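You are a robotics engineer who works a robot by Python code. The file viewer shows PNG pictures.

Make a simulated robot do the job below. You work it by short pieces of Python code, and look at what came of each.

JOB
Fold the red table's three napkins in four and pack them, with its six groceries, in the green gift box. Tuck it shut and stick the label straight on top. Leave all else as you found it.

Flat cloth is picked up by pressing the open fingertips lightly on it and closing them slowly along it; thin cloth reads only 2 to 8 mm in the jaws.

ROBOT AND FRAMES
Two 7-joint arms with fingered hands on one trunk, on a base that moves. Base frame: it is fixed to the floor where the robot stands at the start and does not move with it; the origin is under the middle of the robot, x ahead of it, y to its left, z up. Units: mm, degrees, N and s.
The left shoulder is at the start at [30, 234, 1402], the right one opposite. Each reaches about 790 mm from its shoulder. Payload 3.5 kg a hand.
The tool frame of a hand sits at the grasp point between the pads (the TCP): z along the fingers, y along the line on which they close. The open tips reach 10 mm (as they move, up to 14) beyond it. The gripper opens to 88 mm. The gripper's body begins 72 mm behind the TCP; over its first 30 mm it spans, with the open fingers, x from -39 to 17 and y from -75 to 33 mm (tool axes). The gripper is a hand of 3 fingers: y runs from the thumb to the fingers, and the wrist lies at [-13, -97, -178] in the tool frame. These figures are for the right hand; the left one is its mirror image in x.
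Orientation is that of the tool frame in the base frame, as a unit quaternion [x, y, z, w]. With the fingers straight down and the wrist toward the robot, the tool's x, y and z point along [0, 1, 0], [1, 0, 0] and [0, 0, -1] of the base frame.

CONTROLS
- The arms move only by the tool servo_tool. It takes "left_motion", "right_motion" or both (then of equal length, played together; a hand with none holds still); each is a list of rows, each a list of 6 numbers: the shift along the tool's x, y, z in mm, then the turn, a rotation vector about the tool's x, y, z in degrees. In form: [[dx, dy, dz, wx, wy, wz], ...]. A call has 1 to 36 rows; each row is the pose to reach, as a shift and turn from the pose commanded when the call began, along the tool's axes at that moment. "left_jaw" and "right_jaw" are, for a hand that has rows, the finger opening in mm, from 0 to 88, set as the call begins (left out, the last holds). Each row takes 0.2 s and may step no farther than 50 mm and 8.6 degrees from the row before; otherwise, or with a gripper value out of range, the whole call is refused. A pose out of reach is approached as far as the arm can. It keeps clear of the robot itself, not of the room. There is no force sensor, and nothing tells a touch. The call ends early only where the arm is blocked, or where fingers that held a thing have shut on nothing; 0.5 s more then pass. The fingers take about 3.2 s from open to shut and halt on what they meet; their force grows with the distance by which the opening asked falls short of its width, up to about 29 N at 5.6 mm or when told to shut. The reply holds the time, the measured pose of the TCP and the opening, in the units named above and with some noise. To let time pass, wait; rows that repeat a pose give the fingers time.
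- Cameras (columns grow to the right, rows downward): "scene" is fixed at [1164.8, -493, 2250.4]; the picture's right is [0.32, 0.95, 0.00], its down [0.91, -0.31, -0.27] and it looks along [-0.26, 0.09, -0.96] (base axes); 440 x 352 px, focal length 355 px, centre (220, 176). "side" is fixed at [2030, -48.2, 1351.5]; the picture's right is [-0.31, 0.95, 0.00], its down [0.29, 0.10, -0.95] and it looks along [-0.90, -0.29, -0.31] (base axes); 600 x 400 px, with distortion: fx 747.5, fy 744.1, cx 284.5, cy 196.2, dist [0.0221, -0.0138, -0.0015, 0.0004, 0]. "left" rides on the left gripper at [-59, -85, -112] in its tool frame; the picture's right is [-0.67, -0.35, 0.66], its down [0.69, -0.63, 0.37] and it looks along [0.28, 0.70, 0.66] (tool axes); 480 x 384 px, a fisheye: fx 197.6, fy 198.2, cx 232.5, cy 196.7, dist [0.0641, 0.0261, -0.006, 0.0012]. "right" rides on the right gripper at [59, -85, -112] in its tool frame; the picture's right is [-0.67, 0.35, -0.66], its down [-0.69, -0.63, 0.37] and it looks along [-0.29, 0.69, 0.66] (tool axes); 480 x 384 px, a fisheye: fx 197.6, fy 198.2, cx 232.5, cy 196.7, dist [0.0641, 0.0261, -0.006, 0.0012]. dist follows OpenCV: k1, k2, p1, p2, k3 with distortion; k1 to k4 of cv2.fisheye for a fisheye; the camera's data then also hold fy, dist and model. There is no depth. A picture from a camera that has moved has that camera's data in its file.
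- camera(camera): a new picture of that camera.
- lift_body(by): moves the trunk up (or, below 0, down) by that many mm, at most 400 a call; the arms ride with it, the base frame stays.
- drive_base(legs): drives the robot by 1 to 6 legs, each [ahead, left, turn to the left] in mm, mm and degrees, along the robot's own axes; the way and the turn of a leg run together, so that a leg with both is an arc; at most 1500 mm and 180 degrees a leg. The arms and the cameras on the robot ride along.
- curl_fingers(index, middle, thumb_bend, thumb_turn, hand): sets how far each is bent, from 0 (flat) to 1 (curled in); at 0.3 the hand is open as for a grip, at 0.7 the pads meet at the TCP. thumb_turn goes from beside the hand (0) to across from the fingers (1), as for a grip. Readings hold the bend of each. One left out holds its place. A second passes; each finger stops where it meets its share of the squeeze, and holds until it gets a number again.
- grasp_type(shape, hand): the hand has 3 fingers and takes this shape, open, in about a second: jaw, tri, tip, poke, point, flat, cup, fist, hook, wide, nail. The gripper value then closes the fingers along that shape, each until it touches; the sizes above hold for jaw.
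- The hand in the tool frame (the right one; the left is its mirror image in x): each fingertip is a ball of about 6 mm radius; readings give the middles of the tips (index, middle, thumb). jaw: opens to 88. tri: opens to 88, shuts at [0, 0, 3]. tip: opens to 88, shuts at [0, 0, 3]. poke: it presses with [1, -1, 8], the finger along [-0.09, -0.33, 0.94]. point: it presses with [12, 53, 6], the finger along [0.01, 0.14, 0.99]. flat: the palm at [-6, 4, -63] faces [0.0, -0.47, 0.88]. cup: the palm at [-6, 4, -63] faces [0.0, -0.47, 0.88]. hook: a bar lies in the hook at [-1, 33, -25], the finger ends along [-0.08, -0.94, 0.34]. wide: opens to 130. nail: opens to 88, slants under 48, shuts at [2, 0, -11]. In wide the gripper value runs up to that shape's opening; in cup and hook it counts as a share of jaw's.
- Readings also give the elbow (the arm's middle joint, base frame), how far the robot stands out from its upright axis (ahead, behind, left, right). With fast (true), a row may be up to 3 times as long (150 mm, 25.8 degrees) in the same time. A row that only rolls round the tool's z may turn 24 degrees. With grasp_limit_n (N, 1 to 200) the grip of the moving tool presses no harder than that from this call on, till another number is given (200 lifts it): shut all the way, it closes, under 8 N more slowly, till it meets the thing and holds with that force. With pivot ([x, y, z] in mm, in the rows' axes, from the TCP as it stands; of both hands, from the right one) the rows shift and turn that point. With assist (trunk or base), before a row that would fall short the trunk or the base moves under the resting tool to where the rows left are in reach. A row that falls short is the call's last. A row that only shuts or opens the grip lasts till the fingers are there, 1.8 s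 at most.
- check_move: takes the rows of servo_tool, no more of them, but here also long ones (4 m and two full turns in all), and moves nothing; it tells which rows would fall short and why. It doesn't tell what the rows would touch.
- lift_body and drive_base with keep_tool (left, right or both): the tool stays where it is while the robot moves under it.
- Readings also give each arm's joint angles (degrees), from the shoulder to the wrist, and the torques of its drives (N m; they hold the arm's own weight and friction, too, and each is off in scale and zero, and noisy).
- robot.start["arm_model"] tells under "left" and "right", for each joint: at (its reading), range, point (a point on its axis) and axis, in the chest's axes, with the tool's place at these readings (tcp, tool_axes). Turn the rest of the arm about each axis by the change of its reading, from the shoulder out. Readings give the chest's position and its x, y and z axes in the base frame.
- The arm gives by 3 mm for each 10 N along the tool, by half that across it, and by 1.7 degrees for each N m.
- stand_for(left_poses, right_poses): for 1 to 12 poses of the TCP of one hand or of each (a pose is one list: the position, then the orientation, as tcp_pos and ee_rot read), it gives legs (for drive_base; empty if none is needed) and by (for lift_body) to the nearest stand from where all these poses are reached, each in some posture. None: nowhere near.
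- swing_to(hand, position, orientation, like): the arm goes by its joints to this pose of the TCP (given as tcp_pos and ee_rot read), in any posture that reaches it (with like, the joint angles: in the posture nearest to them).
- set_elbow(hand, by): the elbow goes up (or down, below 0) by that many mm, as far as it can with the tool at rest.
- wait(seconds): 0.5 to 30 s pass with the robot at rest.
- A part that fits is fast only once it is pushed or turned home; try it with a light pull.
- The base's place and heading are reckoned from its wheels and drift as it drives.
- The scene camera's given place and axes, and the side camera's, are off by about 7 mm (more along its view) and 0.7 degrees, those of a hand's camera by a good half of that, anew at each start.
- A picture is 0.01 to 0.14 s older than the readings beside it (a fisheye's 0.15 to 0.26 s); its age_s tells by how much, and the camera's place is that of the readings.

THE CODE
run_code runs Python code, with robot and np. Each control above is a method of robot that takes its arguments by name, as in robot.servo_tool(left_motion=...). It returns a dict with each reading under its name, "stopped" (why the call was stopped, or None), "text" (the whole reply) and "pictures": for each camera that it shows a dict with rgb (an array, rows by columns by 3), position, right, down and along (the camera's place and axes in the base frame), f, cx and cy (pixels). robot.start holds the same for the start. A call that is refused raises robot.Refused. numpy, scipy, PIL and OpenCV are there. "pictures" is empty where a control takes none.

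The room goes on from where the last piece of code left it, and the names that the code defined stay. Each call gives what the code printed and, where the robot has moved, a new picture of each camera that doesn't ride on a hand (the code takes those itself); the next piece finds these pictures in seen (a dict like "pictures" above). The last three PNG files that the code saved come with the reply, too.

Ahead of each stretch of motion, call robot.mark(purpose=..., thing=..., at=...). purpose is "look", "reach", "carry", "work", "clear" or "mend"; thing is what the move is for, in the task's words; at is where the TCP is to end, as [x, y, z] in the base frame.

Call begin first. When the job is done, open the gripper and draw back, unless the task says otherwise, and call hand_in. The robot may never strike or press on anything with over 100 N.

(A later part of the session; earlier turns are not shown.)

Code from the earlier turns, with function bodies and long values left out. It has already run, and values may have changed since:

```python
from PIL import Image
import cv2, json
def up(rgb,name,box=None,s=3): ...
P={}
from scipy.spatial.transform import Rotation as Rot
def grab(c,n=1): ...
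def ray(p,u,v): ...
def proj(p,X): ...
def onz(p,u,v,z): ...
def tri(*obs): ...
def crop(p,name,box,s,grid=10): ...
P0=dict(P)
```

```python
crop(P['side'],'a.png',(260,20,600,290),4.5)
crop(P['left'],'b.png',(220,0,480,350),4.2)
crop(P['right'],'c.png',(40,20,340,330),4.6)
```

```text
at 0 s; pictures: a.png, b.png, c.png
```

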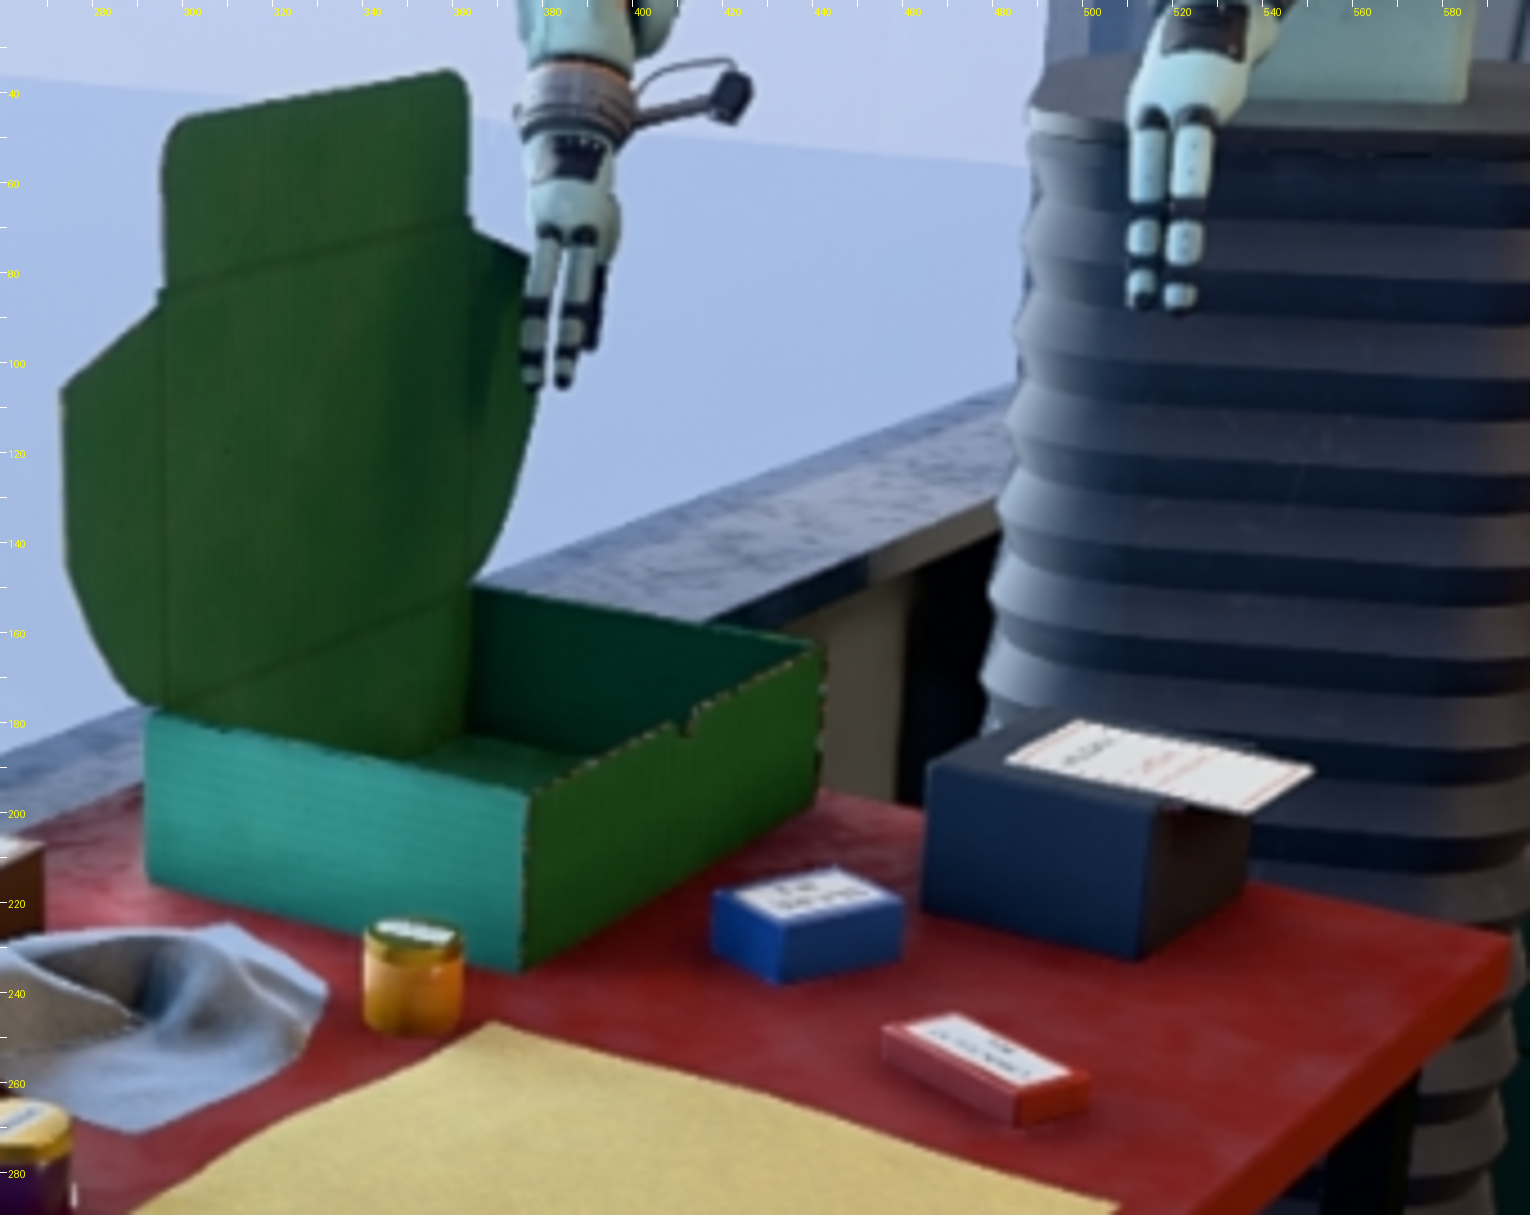

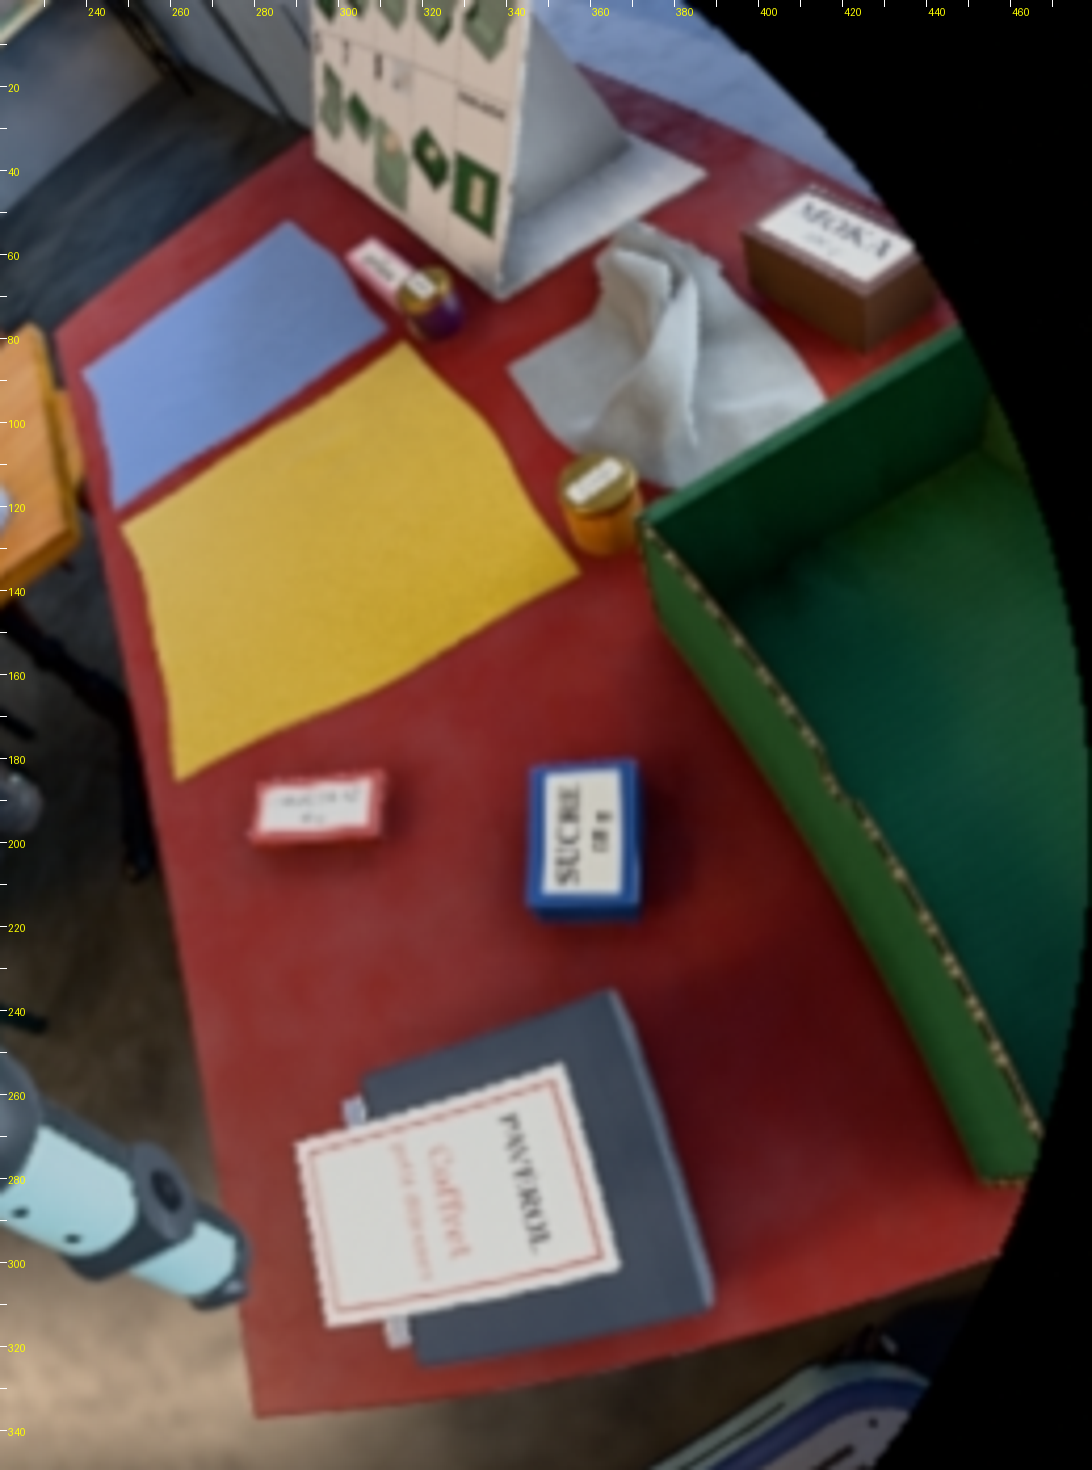

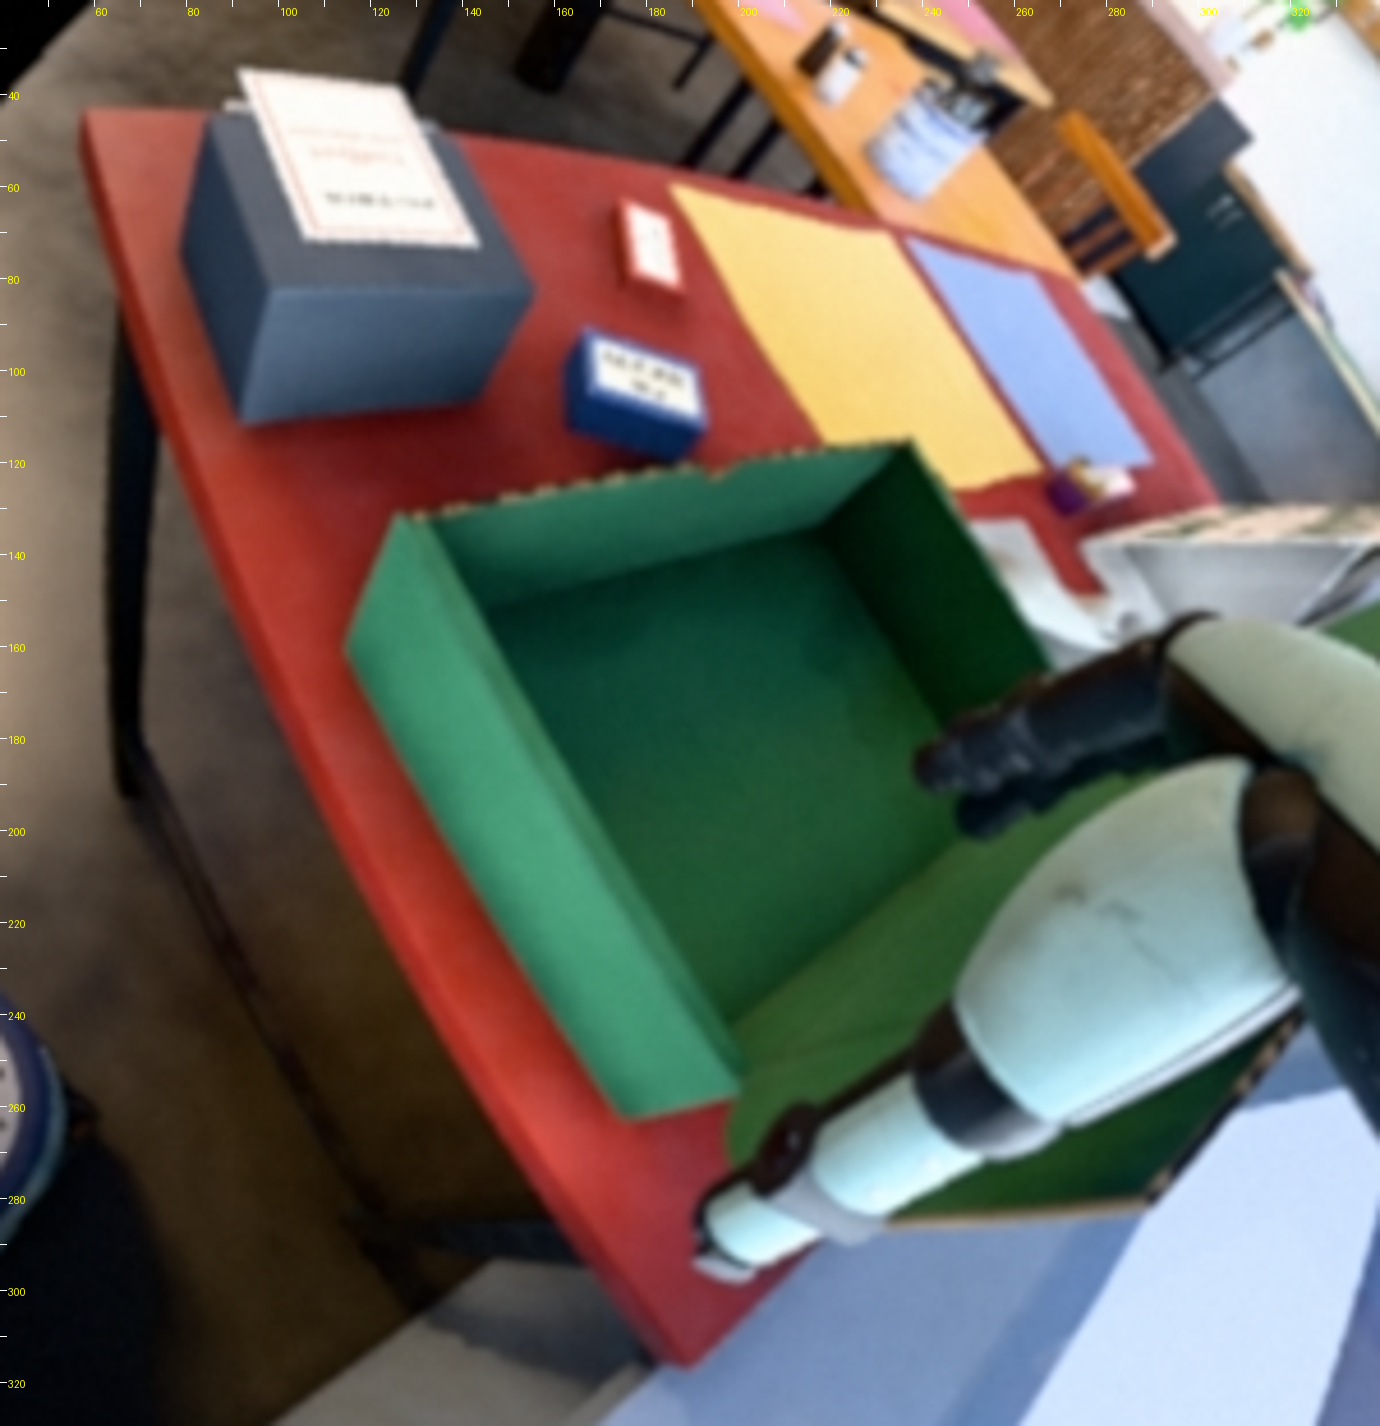

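```python
from scipy.optimize import least_squares
def cv(b,s): return lambda X,Y:(b[0]+X/s-.5,b[1]+Y/s-.5)
sA=cv((140,30),7); sB=cv((140,190),7); dA=cv((260,20),4.5); dC=cv((0,110),5); dF=cv((0,0),2.6); lA=cv((220,0),4.2); rA=cv((40,20),4.6)
OBS={
'TC1':dict(scene=sA(1098,386),side=dA(1510,935),left=lA(256,1417),right=rA(88,110)),
'Y1':dict(scene=sA(617,914),side=dA(494,1021),left=lA(581,573)),
'Y2':dict(scene=sA(1078,939),side=dF(1322,748),left=lA(177,781),right=rA(670,185)),
'Y3':dict(scene=sB(1086,280),side=dF(1108,922),left=lA(122,526),right=rA(893,232)),
'Y4':dict(scene=sB(600,252),side=dC(1378,938),left=lA(404,341),right=rA(1043,470)),
'B1':dict(scene=sB(603,302),side=dC(1328,970),left=lA(388,327)),
'B2':dict(scene=sB(1092,329),side=dF(1085,945),left=lA(116,510),right=rA(905,238)),
'B3':dict(scene=sB(1103,846),left=lA(83,372),right=rA(1035,273)),
'B4':dict(scene=sB(584,812),side=dC(640,1340),left=lA(289,220),right=rA(1153,463)),
'L1':dict(scene=sA(806,374),side=dA(1078,719),left=lA(620,1269),right=rA(305,240)),
'L2':dict(scene=sA(806,490),side=dA(1005,761),left=lA(563,1064),right=rA(480,246)),
'L3':dict(scene=sA(994,494),side=dA(1248,813),left=lA(296,1143),right=rA(402,88)),
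'L4':dict(scene=sA(994,378),side=dA(1315,769),left=lA(328,1327),right=rA(238,69)),
'boxFFt':dict(scene=sA(588,780),side=dA(527,797),left=lA(640,517),right=rA(912,438)),
'boxFNt':dict(scene=sA(586,339),side=dA(824,645),right=rA(397,514)),
'boxFFb':dict(scene=sA(588,832),side=dA(522,972)),
'boxFNb':dict(side=dA(818,793),left=lA(980,1183),right=rA(345,648)),
'boxBFt':dict(scene=sA(245,785),side=dA(146,712)),
'boxBFb':dict(scene=sA(256,836),side=dA(147,880)),
'D1':dict(scene=sA(757,518),side=dA(928,765),left=lA(612,990),right=rA(533,290)),
'D2':dict(scene=sA(762,349),left=lA(712,1305),right=rA(272,290)),
'G1':dict(scene=sA(531,1210),side=dC(1450,808),left=lA(507,368)),
'cardT':dict(scene=sB(138,118),side=dC(908,55)),
'cardB':dict(scene=sB(476,212),side=dC(1238,860),left=lA(503,297)),
'cardB2':dict(scene=sB(445,987),side=dC(190,1385),left=lA(316,155)),
}
S0=robot.start
def Rm(q): return Rot.from_quat(q).as_matrix()
FIX=[]
for h,pts in [('right',[dA(563,379),dA(532,381)]),('left',[dA(1142,300),dA(1181,304)])]:
    for i,uv in enumerate(pts):
        X=np.array(S0[h+'_tcp_pos'])+Rm(S0[h+'_ee_rot'])@np.array(S0[h+'_fingertips'][i]); FIX.append(('side',X,uv)); print(h,i,proj(P0['side'],X),uv, (proj(P0['scene'],X)+.5-[140,30])*7)
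cams=['scene','side','left','right']
def adj(p,x):
    q=dict(p); R=Rot.from_rotvec(np.radians(x[3:6])).as_matrix()
    q['position']=p['position']+x[:3]
    for k in ['right','down','along']: q[k]=R@p[k]
    return q
names=list(OBS)
X0=np.array([tri(*[(P0[c],*uv) for c,uv in OBS[n].items()])[0] for n in names])
flat=['TC1','Y1','Y2','Y3','Y4','B1','B2','B3','B4','boxFFb','boxFNb','boxBFb','G1']
def res(x):
    C={c:adj(P0[c],x[6*i:6*i+6]) for i,c in enumerate(cams)}
    X=x[25:].reshape(-1,3); r=[]
    for n,Xn in zip(names,X):
        for c,uv in OBS[n].items(): r+=list((proj(C[c],Xn)-uv)/0.5)
        if n in flat: r.append((Xn[2]-x[24]-(1 if n[0] in 'YBG' else 0))/1.0)
    for c,Xn,uv in FIX: r+=list((proj(C[c],Xn)-uv)/0.7)
    for i,c in enumerate(cams):
        sp,sr=(5,.5) if i<2 else (2.5,.3)
        r+=list(x[6*i:6*i+3]/sp)+list(x[6*i+3:6*i+6]/sr)
    return np.array(r)
sol=least_squares(res,np.r_[np.zeros(24),780,X0.ravel()],loss='soft_l1')
x=sol.x; print(np.round(x[:24].reshape(4,6),2),x[24],sol.cost)
PT={n:X for n,X in zip(names,x[25:].reshape(-1,3))}
C0={c:adj(P0[c],x[6*i:6*i+6]) for i,c in enumerate(cams)}
for n in names: print(n,np.round(PT[n],1),{c:np.round(proj(C0[c],PT[n])-uv,1).tolist() for c,uv in OBS[n].items()})
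```

```text
right 0 [379.74468767 111.11853538] (384.6111111111111, 103.72222222222223) [316.87043087 223.42323217]
right 1 [373.38042522 111.12197104] (377.72222222222223, 104.16666666666667) [292.55547839 232.17151264]
left 0 [509.02488269  93.23329091] (513.2777777777778, 86.16666666666667) [959.57039067 340.57952663]
left 1 [516.03334474  95.01088586] (521.9444444444445, 87.05555555555556) [982.02674625 337.05717977]
[[-0.74  1.27  1.32 -0.23  0.32 -0.34]
 [-1.6  -0.5   3.95 -0.02 -0.71  0.28]
 [ 6.22  0.44 -4.21  0.07 -0.21 -0.11]
 [-2.02 -1.94  0.86  0.18  0.52  0.14]] 802.8612385621329 31.716177521389977
TC1 [473.3 104.3 802.3] {'scene': [-0.2, 0.1], 'side': [-0.1, -0.1], 'left': [0.1, -0.4], 'right': [-0.4, -0.8]}
Y1 [ 714.8 -311.5  803.4] {'scene': [0.1, -0.0], 'side': [-0.0, -0.2], 'left': [-0.0, -0.1]}
Y2 [822.4 -51.  803.8] {'scene': [-0.0, 0.1], 'side': [0.1, -0.0], 'left': [0.3, -0.2], 'right': [-0.1, -0.3]}
Y3 [1084.5 -151.9  804.2] {'scene': [0.2, 0.0], 'side': [-0.1, 0.0], 'left': [-0.1, 0.0], 'right': [-0.4, 0.4]}
Y4 [ 977.3 -413.   803.6] {'scene': [0.2, -0.1], 'side': [-0.0, -0.1], 'left': [-0.1, 0.1], 'right': [0.3, 0.1]}
B1 [1004.7 -420.9  803.8] {'scene': [0.2, -0.2], 'side': [-0.2, -0.0], 'left': [-0.1, 0.1]}
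B2 [1111.  -160.   803.7] {'scene': [-0.1, -0.1], 'side': [0.0, 0.0], 'left': [0.0, -0.1], 'right': [0.2, -0.2]}
B3 [1373.3 -260.4  804. ] {'scene': [-0.0, 0.0], 'left': [-0.2, -0.1], 'right': [-0.3, 0.3]}
B4 [1265.9 -523.2  803.5] {'scene': [0.0, 0.2], 'side': [0.2, 0.0], 'left': [0.1, -0.4], 'right': [0.8, 0.0]}
L1 [443.  -92.6 877.1] {'scene': [0.3, 0.1], 'side': [-0.4, 0.4], 'left': [0.2, 0.2], 'right': [0.0, -0.5]}
L2 [ 514.7 -120.8  876.4] {'scene': [-0.1, -0.4], 'side': [-0.3, 0.1], 'left': [-0.2, -0.2], 'right': [-0.5, -0.1]}
L3 [557.5 -14.5 876.8] {'scene': [-0.2, 0.2], 'side': [0.1, -0.2], 'left': [-0.0, -0.4], 'right': [-0.6, 0.1]}
L4 [485.   13.8 876.9] {'scene': [-0.2, 0.6], 'side': [0.3, -0.2], 'left': [0.1, 0.0], 'right': [-0.0, 0.0]}
boxFFt [ 657.3 -312.6  887. ] {'scene': [-0.3, 0.2], 'side': [-0.3, -0.6], 'left': [-0.3, 0.3], 'right': [-0.3, 0.1]}
boxFNt [ 378.3 -216.6  886. ] {'scene': [-0.1, -0.2], 'side': [0.9, 0.0], 'right': [0.3, 0.2]}
boxFFb [ 657.3 -311.2  803.3] {'scene': [-0.1, -0.2], 'side': [-0.0, 0.3]}
boxFNb [ 378.8 -216.8  803.6] {'side': [-0.3, 1.7], 'left': [0.1, 0.2], 'right': [0.0, -0.1]}
boxBFt [ 595.5 -504.8  888.6] {'scene': [-0.4, 0.3], 'side': [0.2, -0.0]}
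boxBFb [ 592.8 -506.   803. ] {'scene': [0.1, -0.2], 'side': [-0.1, 0.1]}
D1 [ 523.6 -152.6  874.4] {'scene': [0.7, -0.2], 'side': [0.4, -0.1], 'left': [0.0, 0.1], 'right': [1.0, 0.6]}
D2 [ 415.1 -110.4  875.1] {'scene': [0.5, -0.3], 'left': [0.0, 0.1], 'right': [0.2, 0.2]}
G1 [ 873.2 -421.3  804. ] {'scene': [-0.0, 0.0], 'side': [0.1, 0.2], 'left': [0.1, -0.3]}
cardT [ 876.3 -617.9 1065.5] {'scene': [0.2, -0.2], 'side': [-0.2, 0.0]}
cardB [ 930.6 -480.   801.6] {'scene': [-1.2, 0.3], 'side': [0.0, -0.2], 'left': [-0.2, 0.6]}
cardB2 [1324.7 -622.3  806.4] {'scene': [0.1, 0.0], 'side': [-0.0, -0.0], 'left': [0.1, 0.1]}
at 0 s; pictures: none, as the robot has not moved
```

```python
ZT=803.
CAL={c:x[6*i:6*i+6].copy() for i,c in enumerate(cams)}
def cam(c,n=4):
    p=grab(c,n)
    if c in('scene','side'): return adj(p,CAL[c])
    return p
e1=onz(C0['scene'],*sB(1160,1120),ZT); e0=PT['TC1']; e2=onz(C0['scene'],*sA(137,366),ZT)
ang=np.arctan2(*(e1-e0)[[1,0]]); print(np.degrees(ang),e2,np.degrees(np.arctan2(*(e0-e2)[[1,0]])))
TU=np.array([np.cos(ang),np.sin(ang),0]); TV=np.array([-np.sin(ang),np.cos(ang),0]); TO=np.array([e0[0],e0[1],0])
def T(X): X=np.asarray(X,float); return np.stack([(X-TO)@TU,(X-TO)@TV,X[...,2]],-1)
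def W(u,v,z): return TO+u*TU+v*TV+np.array([0,0,z])
for n in names: print(n,np.round(T(PT[n])))
print('robot',T([0,0,0]),'e2',T(e2))
print('orange corner',T(onz(C0['scene'],*sB(1220,532),760)),T(onz(C0['scene'],*sB(1220,532),803)), T(tri((C0['scene'],*sB(1220,532)),(C0['left'],*lA(75,545)))[0]))
def ortho(p,name,ur,vr,z=ZT,s=1.,step=50,marks=()):
    from PIL import ImageDraw
    # picture: v to the right, u downward
    us=np.arange(ur[0],ur[1],1/s); vs=np.arange(vr[0],vr[1],1/s)
    V,U=np.meshgrid(vs,us); X=TO+U[...,None]*TU+V[...,None]*TV+np.array([0,0,z])
    uv=proj(p,X).astype(np.float32)
    im=cv2.remap(p['rgb'],uv[...,0],uv[...,1],cv2.INTER_CUBIC)
    I=Image.fromarray(im); d=ImageDraw.Draw(I,'RGBA')
    for u in range(int(np.ceil(ur[0]/step))*step,int(ur[1]),step):
        y=(u-ur[0])*s; d.line([0,y,I.width,y],fill=(255,255,255,60)); d.text((2,y),str(u),fill='yellow')
    for v in range(int(np.ceil(vr[0]/step))*step,int(vr[1]),step):
        xx=(v-vr[0])*s; d.line([xx,0,xx,I.height],fill=(255,255,255,60)); d.text((xx+2,2),str(v),fill='yellow')
    for m in marks:
        xx=(m[1]-vr[0])*s;y=(m[0]-ur[0])*s; d.ellipse([xx-3,y-3,xx+3,y+3],outline='cyan')
    if name: I.save(name)
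    return I
ortho(C0['scene'],'a.png',(-100,1200),(-700,700),s=1.0)
crop(P0['scene'],'b.png',(0,0,440,352),3.3,20)
```

```text
-20.506620556011413 [ 254.02931325 -485.18573173  803.        ] 69.59694366297126
TC1 [  0.   0. 802.]
Y1 [ 372. -305.  803.]
Y2 [381. -23. 804.]
Y3 [662. -26. 804.]
Y4 [ 653. -308.  804.]
B1 [ 682. -306.  804.]
B2 [690. -24. 804.]
B3 [971. -26. 804.]
B4 [ 962. -310.  803.]
L1 [  41. -195.  877.]
L2 [ 118. -196.  876.]
L3 [121. -82. 877.]
L4 [ 43. -81. 877.]
boxFFt [ 318. -326.  887.]
boxFNt [  23. -334.  886.]
boxFFb [ 318. -325.  803.]
boxFNb [  24. -334.  804.]
boxBFt [ 328. -528.  889.]
boxBFb [ 326. -530.  803.]
D1 [ 137. -223.  874.]
D2 [  21. -222.  875.]
G1 [ 559. -352.  804.]
cardT [ 630. -535. 1066.]
cardB [ 633. -387.  802.]
cardB2 [1052. -382.  806.]
robot [-406.76311973 -263.54270701    0.        ] e2 [   1.13692842 -628.99261737  803.        ]
orange corner [800.44149986  55.91769996 760.        ] [802.03693749  45.1875363  803.        ] [798.17621576  68.44475839 728.22963963]
at 0 s; pictures: a.png, b.png
```

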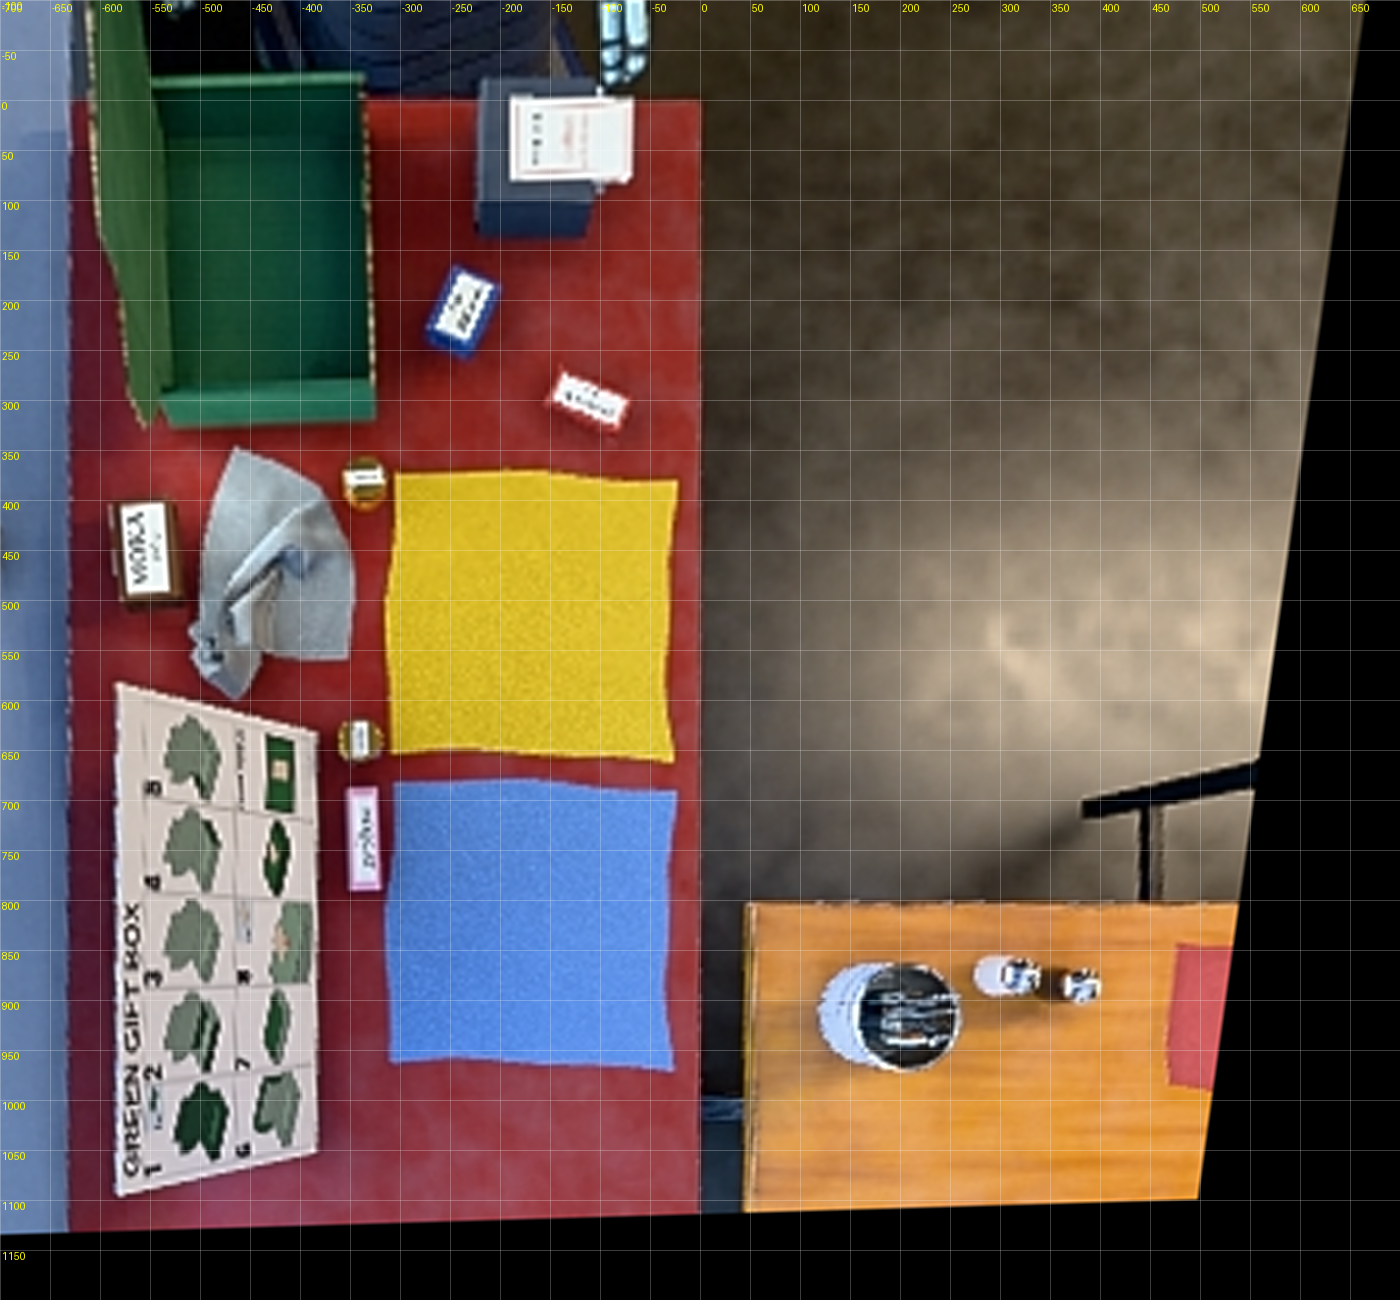

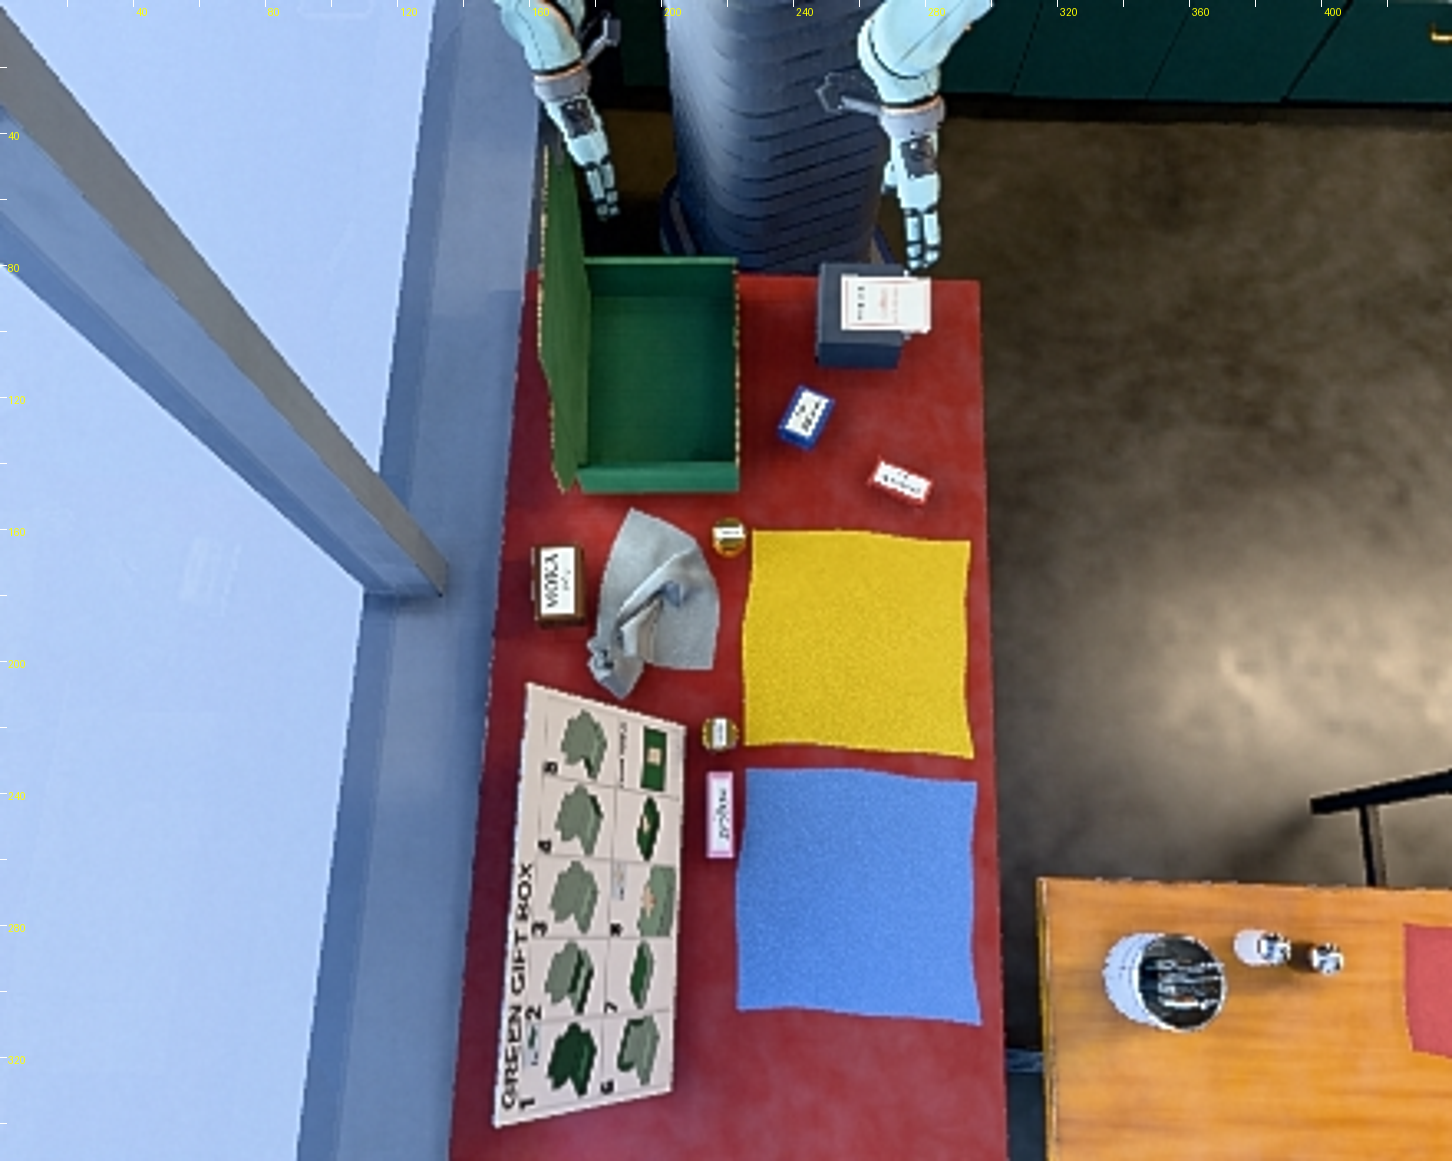

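```python
def tt(**k):
    X,e=tri(*[(C0[c],*uv) for c,uv in k.items()]); return np.round(T(X)),e
def tz(c,uv,z): return np.round(T(onz(C0[c],*uv,z)))
print('sugar',tt(side=dA(713,892),left=lA(637,759),right=rA(707,420)),tt(side=dA(782,927),left=lA(530,765),right=rA(693,365)),tt(side=dA(904,900),left=lA(527,905),right=rA(587,328)),tt(side=dA(835,867),left=lA(640,905),right=rA(590,385)))
print('caramel',tt(side=dA(884,1028),left=lA(385,770),scene=sA(866,815)),tt(side=dA(1018,1096),left=lA(255,780),scene=sA(980,857)),tt(side=dA(1088,1076),left=lA(250,838),right=rA(622,200)))
print('moka',tt(side=dC(1208,560),left=lA(744,232),scene=sA(255,1100)),tt(side=dC(1350,487),left=lA(866,292),scene=sA(253,947)), tt(side=dC(1240,462),scene=sA(152,947)))
print('jar1',tt(side=dA(414,932),left=lA(596,482),scene=sA(567,921)),'jar2',tt(side=dC(1318,795),left=lA(420,287),scene=sB(547,225)))
print('nougat',tt(side=dC(1062,1022),scene=sB(575,490)),tt(side=dC(995,1000),scene=sB(521,490)),tt(side=dC(1268,908),scene=sB(574,308)),tt(side=dC(1203,890),scene=sB(521,308)))
sF=cv((0,0),3.3)
print('foot',tz('scene',sF(1312,806),30),tz('scene',sF(1452,783),30),tz('scene',sF(1368,812),30),tz('scene',sF(1376,885),30))
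print('cabinet',tz('scene',sF(960,122),0),tz('scene',sF(1450,132),0),tz('scene',sF(960,92),100),tz('scene',sF(1450,104),100))
print('floor corners',[tz('scene',uv,0) for uv in [(439,45),(439,230),(310,45),(310,230)]])
print('lid',tt(side=dA(163,292),scene=sA(163,550)),tt(side=dA(472,220),scene=sA(178,160)))
print('base pts',[np.round(onz(C0['scene'],*sA(*q),250)) for q in [(420,280),(440,180),(915,340),(875,280)]])
lF=cv((0,0),2.5)
print('base left',[np.round(onz(C0['left'],*lF(*q),250)) for q in [(905,930),(960,860),(1030,815),(1080,812)]])
print('base right',[np.round(onz(C0['right'],*lF(*q),250)) for q in [(10,497),(100,590),(135,650),(120,710),(50,785)]])
print('leg',tz('right',rA(130,795),0),tz('left',lF(633,520),0), tz('left',lF(575,610),0),tz('left',lF(565,440),0))
up(P0['left']['rgb'],'a.png',(130,60,330,300),6)
up(P0['side']['rgb'],'b.png',(420,0,600,400),3.5)
```

```text
sugar (array([ 241., -273.,  833.]), [2.2, 2.2, 3.5]) (array([ 262., -228.,  831.]), [0.6, 1.5, 2.0]) (array([ 199., -202.,  831.]), [0.4, 0.9, 0.5]) (array([ 178., -245.,  833.]), [1.9, 1.7, 2.8])
caramel (array([ 308., -156.,  817.]), [0.7, 1.5, 1.9]) (array([338., -84., 819.]), [2.7, 2.5, 3.1]) (array([305., -69., 817.]), [0.6, 1.3, 1.6])
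moka (array([ 505., -515.,  844.]), [0.7, 0.6, 0.7]) (array([ 410., -523.,  846.]), [1.2, 2.4, 2.8]) (array([ 413., -580.,  846.]), [1.4, 1.4])
jar1 (array([ 390., -335.,  842.]), [0.1, 0.7, 0.7]) jar2 (array([ 645., -339.,  843.]), [1.1, 1.6, 0.7])
nougat (array([ 790., -320.,  825.]), [0.4, 0.4]) (array([ 790., -349.,  823.]), [1.3, 1.3]) (array([ 689., -323.,  824.]), [0.5, 0.5]) (array([ 689., -353.,  821.]), [0.4, 0.4])
foot [629. 756.  30.] [ 579. 1022.   30.] [637. 859.  30.] [769. 857.  30.]
cabinet [-875.  145.    0.] [-875. 1239.    0.] [-874.  126.  100.] [-869. 1179.  100.]
floor corners [array([-827., 1233.,    0.]), array([ 533., 1043.,    0.]), array([-804.,  287.,    0.]), array([555., 231.,   0.])]
lid (array([ 274., -552., 1077.]), [6.0, 6.0]) (array([  33., -552., 1078.]), [5.7, 5.7])
base pts [array([ -94., -212.,  250.]), array([-188., -162.,  250.]), array([112., 194., 250.]), array([ 43., 181., 250.])]
base left [array([205., 160., 250.]), array([260.,  23., 250.]), array([ 258., -106.,  250.]), array([ 216., -169.,  250.])]
base right [array([224., 119., 250.]), array([228., -84., 250.]), array([ 200., -183.,  250.]), array([ 122., -223.,  250.]), array([ -20., -213.,  250.])]
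leg [ 36. -47.   0.] [862. 512.   0.] [638. 796.   0.] [1363.  770.    0.]
at 0 s; pictures: a.png, b.png
```

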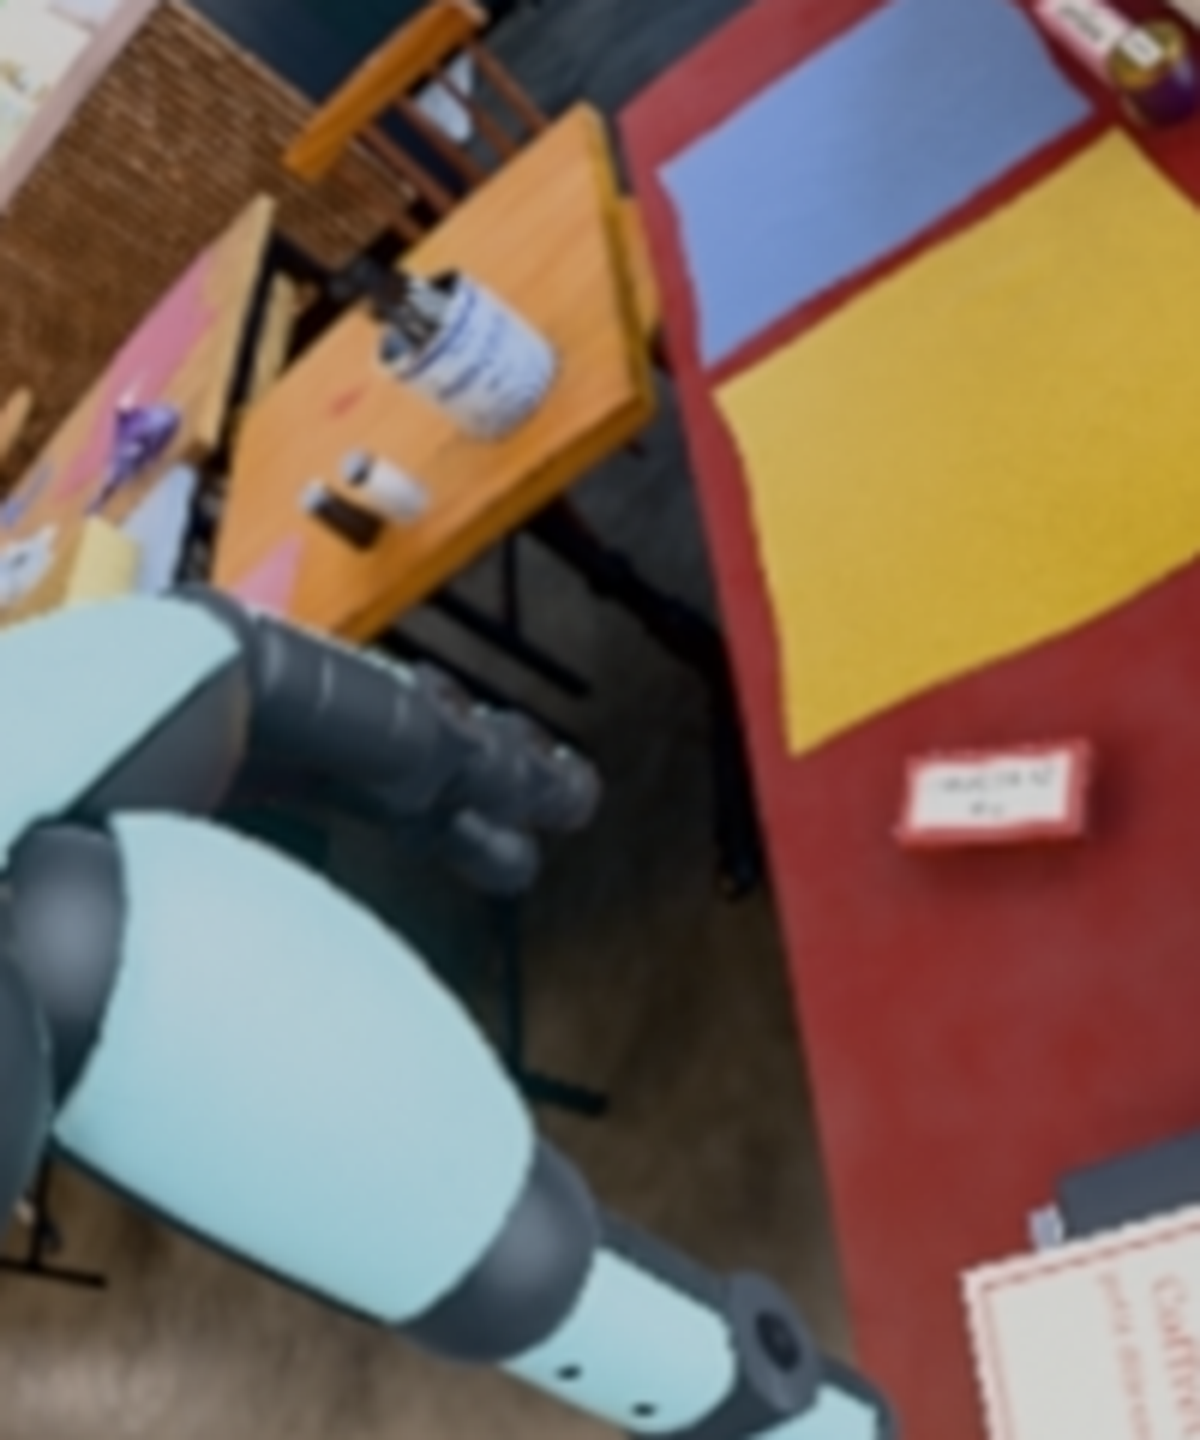

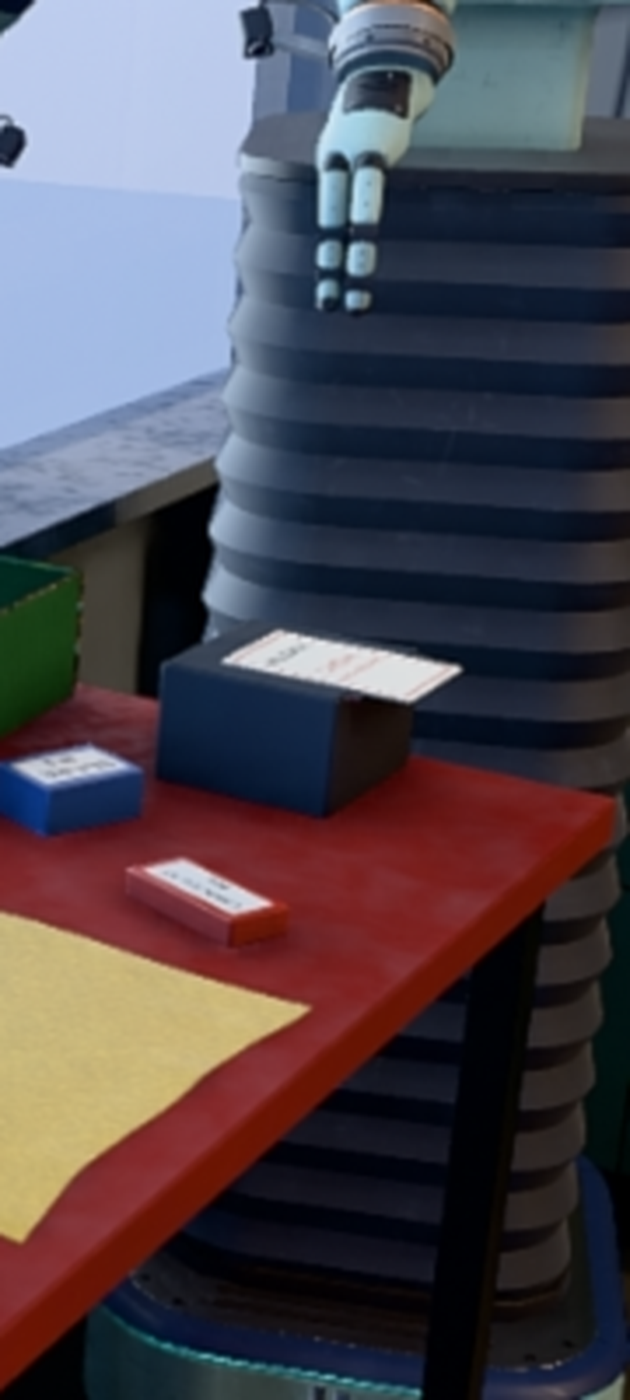

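```python
AM=S0['arm_model']
def rodr(a,t):
    K=np.array([[0,-a[2],a[1]],[a[2],0,-a[0]],[-a[1],a[0],0]]); return np.eye(3)+np.sin(t)*K+(1-np.cos(t))*K@K
AMn={h:dict(at=np.array(AM[h]['at']),pt=np.array(AM[h]['point']),ax=np.array([np.array(a)/np.linalg.norm(a) for a in AM[h]['axis']]),tcp=np.array(AM[h]['tcp']),R=Rot.from_matrix(np.array(AM[h]['tool_axes']).T).as_matrix(),rg=np.array(AM[h]['range'])) for h in AM}
def fk(h,q):
    m=AMn[h]; R=np.eye(3); t=np.zeros(3); pts=[];axs=[]
    for i in range(7):
        pts.append(R@m['pt'][i]+t); axs.append(R@m['ax'][i])
        Ri=rodr(m['ax'][i],np.radians(q[i]-m['at'][i])); t=R@(m['pt'][i]-Ri@m['pt'][i])+t; R=R@Ri
    return R@m['tcp']+t,R@m['R'],np.array(pts),np.array(axs)
def ik(h,p,R,q0,it=60):
    m=AMn[h]; q=np.array(q0,float); lo=m['rg'][:,0]+3; hi=m['rg'][:,1]-3; lo[3]=12
    for k in range(it):
        pp,RR,pts,axs=fk(h,q); e=np.r_[p-pp,200*Rot.from_matrix(R@RR.T).as_rotvec()]
        if np.linalg.norm(e)<.3: break
        J=np.vstack([np.cross(axs,pp-pts).T,200*axs.T]); w=np.ones(7)
        for _ in range(2):
            Jw=J*w; dq=w*(Jw.T@np.linalg.solve(Jw@Jw.T+400*np.eye(6),e))
            bad=((q<=lo+.01)&(dq<0))|((q>=hi-.01)&(dq>0))
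            if not bad.any(): break
            w[bad]=0
        dq=np.degrees(dq); dq*=min(1,20/max(1e-9,abs(dq).max())); q=np.clip(q+dq,lo,hi)
    return q,np.linalg.norm(e)
def Rz(a): return rodr([0,0,1],np.radians(a))
RD=np.array([[0,1,0],[1,0,0],[0,0,-1.]]).T
HEAD=np.degrees(ang)-90   # heading that faces the long side
def ori(yaw=0,pitch=0,roll=0,lean=(0,0)):
    # yaw: about the vertical from facing the table (left +); pitch: fingers tip toward tool +y; roll: toward tool +x; lean: fingers tip (ahead,left) in table axes
    R=Rz(yaw)@RD@rodr([1,0,0],np.radians(-pitch))@rodr([0,1,0],np.radians(roll))
    R=Rot.from_rotvec(np.radians([lean[1],-lean[0],0])).as_matrix()@R
    return Rz(HEAD)@R
def chest_of(st):
    u,v,yaw,dz=st; R=Rz(HEAD+yaw); return W(u,v,1379.7+dz)+R@np.array([-28,-2,0]),R
SEED={'right':[[-20,35,10,110,50,-60,30],[-50,30,30,60,50,-50,30]],'left':[[20,35,-10,110,-50,60,-30],[60,30,-30,60,-50,50,-30]]}
SEED['right']+= [[30,30,20,70,50,-60,30],[60,20,60,60,100,-60,80]]; SEED['left']=[[s[0],s[1],-s[2],s[3],-s[4],-s[5],-s[6]] for s in SEED['right']]
def reach(h,st,uvz,R):
    c,Rc=chest_of(st); best=None
    for s in SEED[h]:
        q,e=ik(h,Rc.T@(W(*uvz)-c),Rc.T@R,s)
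        if best is None or e<best[1]: best=(q,e)
        if e<1: break
    return best
print(fk('right',[0,0,0,0,0,0,0])[:3]); print(fk('left',[0,0,0,0,0,0,0])[:3])
tests=[('right',(700,-295,810),ori(0)),('right',(700,-295,810),ori(30)),('left',(950,-295,810),ori(0)),('left',(950,-45,810),ori(0)),('right',(700,-45,810),ori(0)),('right',(390,-45,810),ori(0)),('left',(640,-45,810),ori(0)),('right',(390,-295,810),ori(0)),('left',(640,-295,810),ori(0)),
('right',(458,-548,825),ori(0,20)),('right',(458,-548,825),ori(0,0)),('right',(240,-430,815),ori(0,0)),('right',(80,-480,825),ori(0,10)),('right',(740,-336,815),ori(0,0)),('right',(559,-360,810),ori(0,0))]
for st in [(540,250,0,-250),(540,250,15,-250),(540,230,15,-330),(540,230,25,-250)]:
    print(st,[(int(round(b[1])),int(b[0][3])) for b in [reach(h,st,p,R) for h,p,R in tests]])
def quat(R): return Rot.from_matrix(R).as_quat().tolist()
r=robot.stand_for(right_poses=[list(W(458,-548,825))+quat(ori(0,0))]); print(r['text'])
```

```text
(array([   9.54336555, -226.69499142, -785.813735  ]), array([[ 1.42085744e-04,  7.99309525e-01, -6.00919515e-01],
       [ 9.99998830e-01, -1.02890906e-03, -1.13215034e-03],
       [-1.52323008e-03, -6.00918651e-01, -7.99308736e-01]]), array([[  38.3       , -170.8       ,    1.5       ],
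       [  38.28547904, -238.19376269,    1.60266059],
       [  38.41277614, -238.32776355,  -88.74940546],
       [  67.54540786, -238.70437793, -299.50646448],
       [  38.73860477, -238.81849602, -391.02457784],
       [  38.9973029 , -239.08844052, -585.37765913],
       [  39.07408578, -239.21241059, -640.41799648]]))
(array([   9.74762695,  228.4854919 , -786.58782674]), array([[-1.26090587e-04,  7.99296324e-01, -6.00937077e-01],
       [ 9.99998334e-01, -9.93570711e-04, -1.53135466e-03],
       [-1.82107963e-03, -6.00936269e-01, -7.99294867e-01]]), array([[  38.3       ,  175.2       ,    0.9       ],
       [  38.32640441,  242.56014043,    0.79615083],
       [  38.44830854,  242.45736259,  -89.54827112],
       [  67.63306461,  242.10006336, -300.37951252],
       [  38.95754059,  241.91334989, -391.90491588],
       [  39.21450397,  241.53553866, -586.2421517 ],
       [  39.24535697,  241.42369565, -641.22229848]]))
(540, 250, 0, -250) [(0, 19), (0, 37), (0, 80), (0, 128), (0, 91), (0, 140), (0, 135), (0, 89), (0, 85), (65, 12), (92, 12), (0, 32), (44, 12), (42, 13), (0, 45)]
(540, 250, 15, -250) [(0, 58), (0, 66), (0, 59), (0, 120), (0, 100), (38, 141), (0, 126), (0, 105), (0, 66), (10, 12), (41, 12), (0, 64), (4, 12), (1, 12), (0, 72)]
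(540, 230, 15, -330) [(0, 72), (0, 78), (0, 73), (0, 130), (10, 109), (94, 141), (0, 137), (0, 115), (0, 79), (0, 46), (14, 12), (0, 78), (0, 46), (0, 46), (0, 84)]
(540, 230, 25, -250) [(0, 78), (0, 84), (0, 47), (0, 116), (0, 107), (69, 141), (0, 124), (0, 118), (0, 58), (0, 55), (0, 28), (0, 82), (0, 50), (0, 57), (0, 90)]
legs: [[75.0, -75.0, 0.0], [0.0, 0.0, 30.0]]
by: -400.0
at 0 s; pictures: scene, side
```

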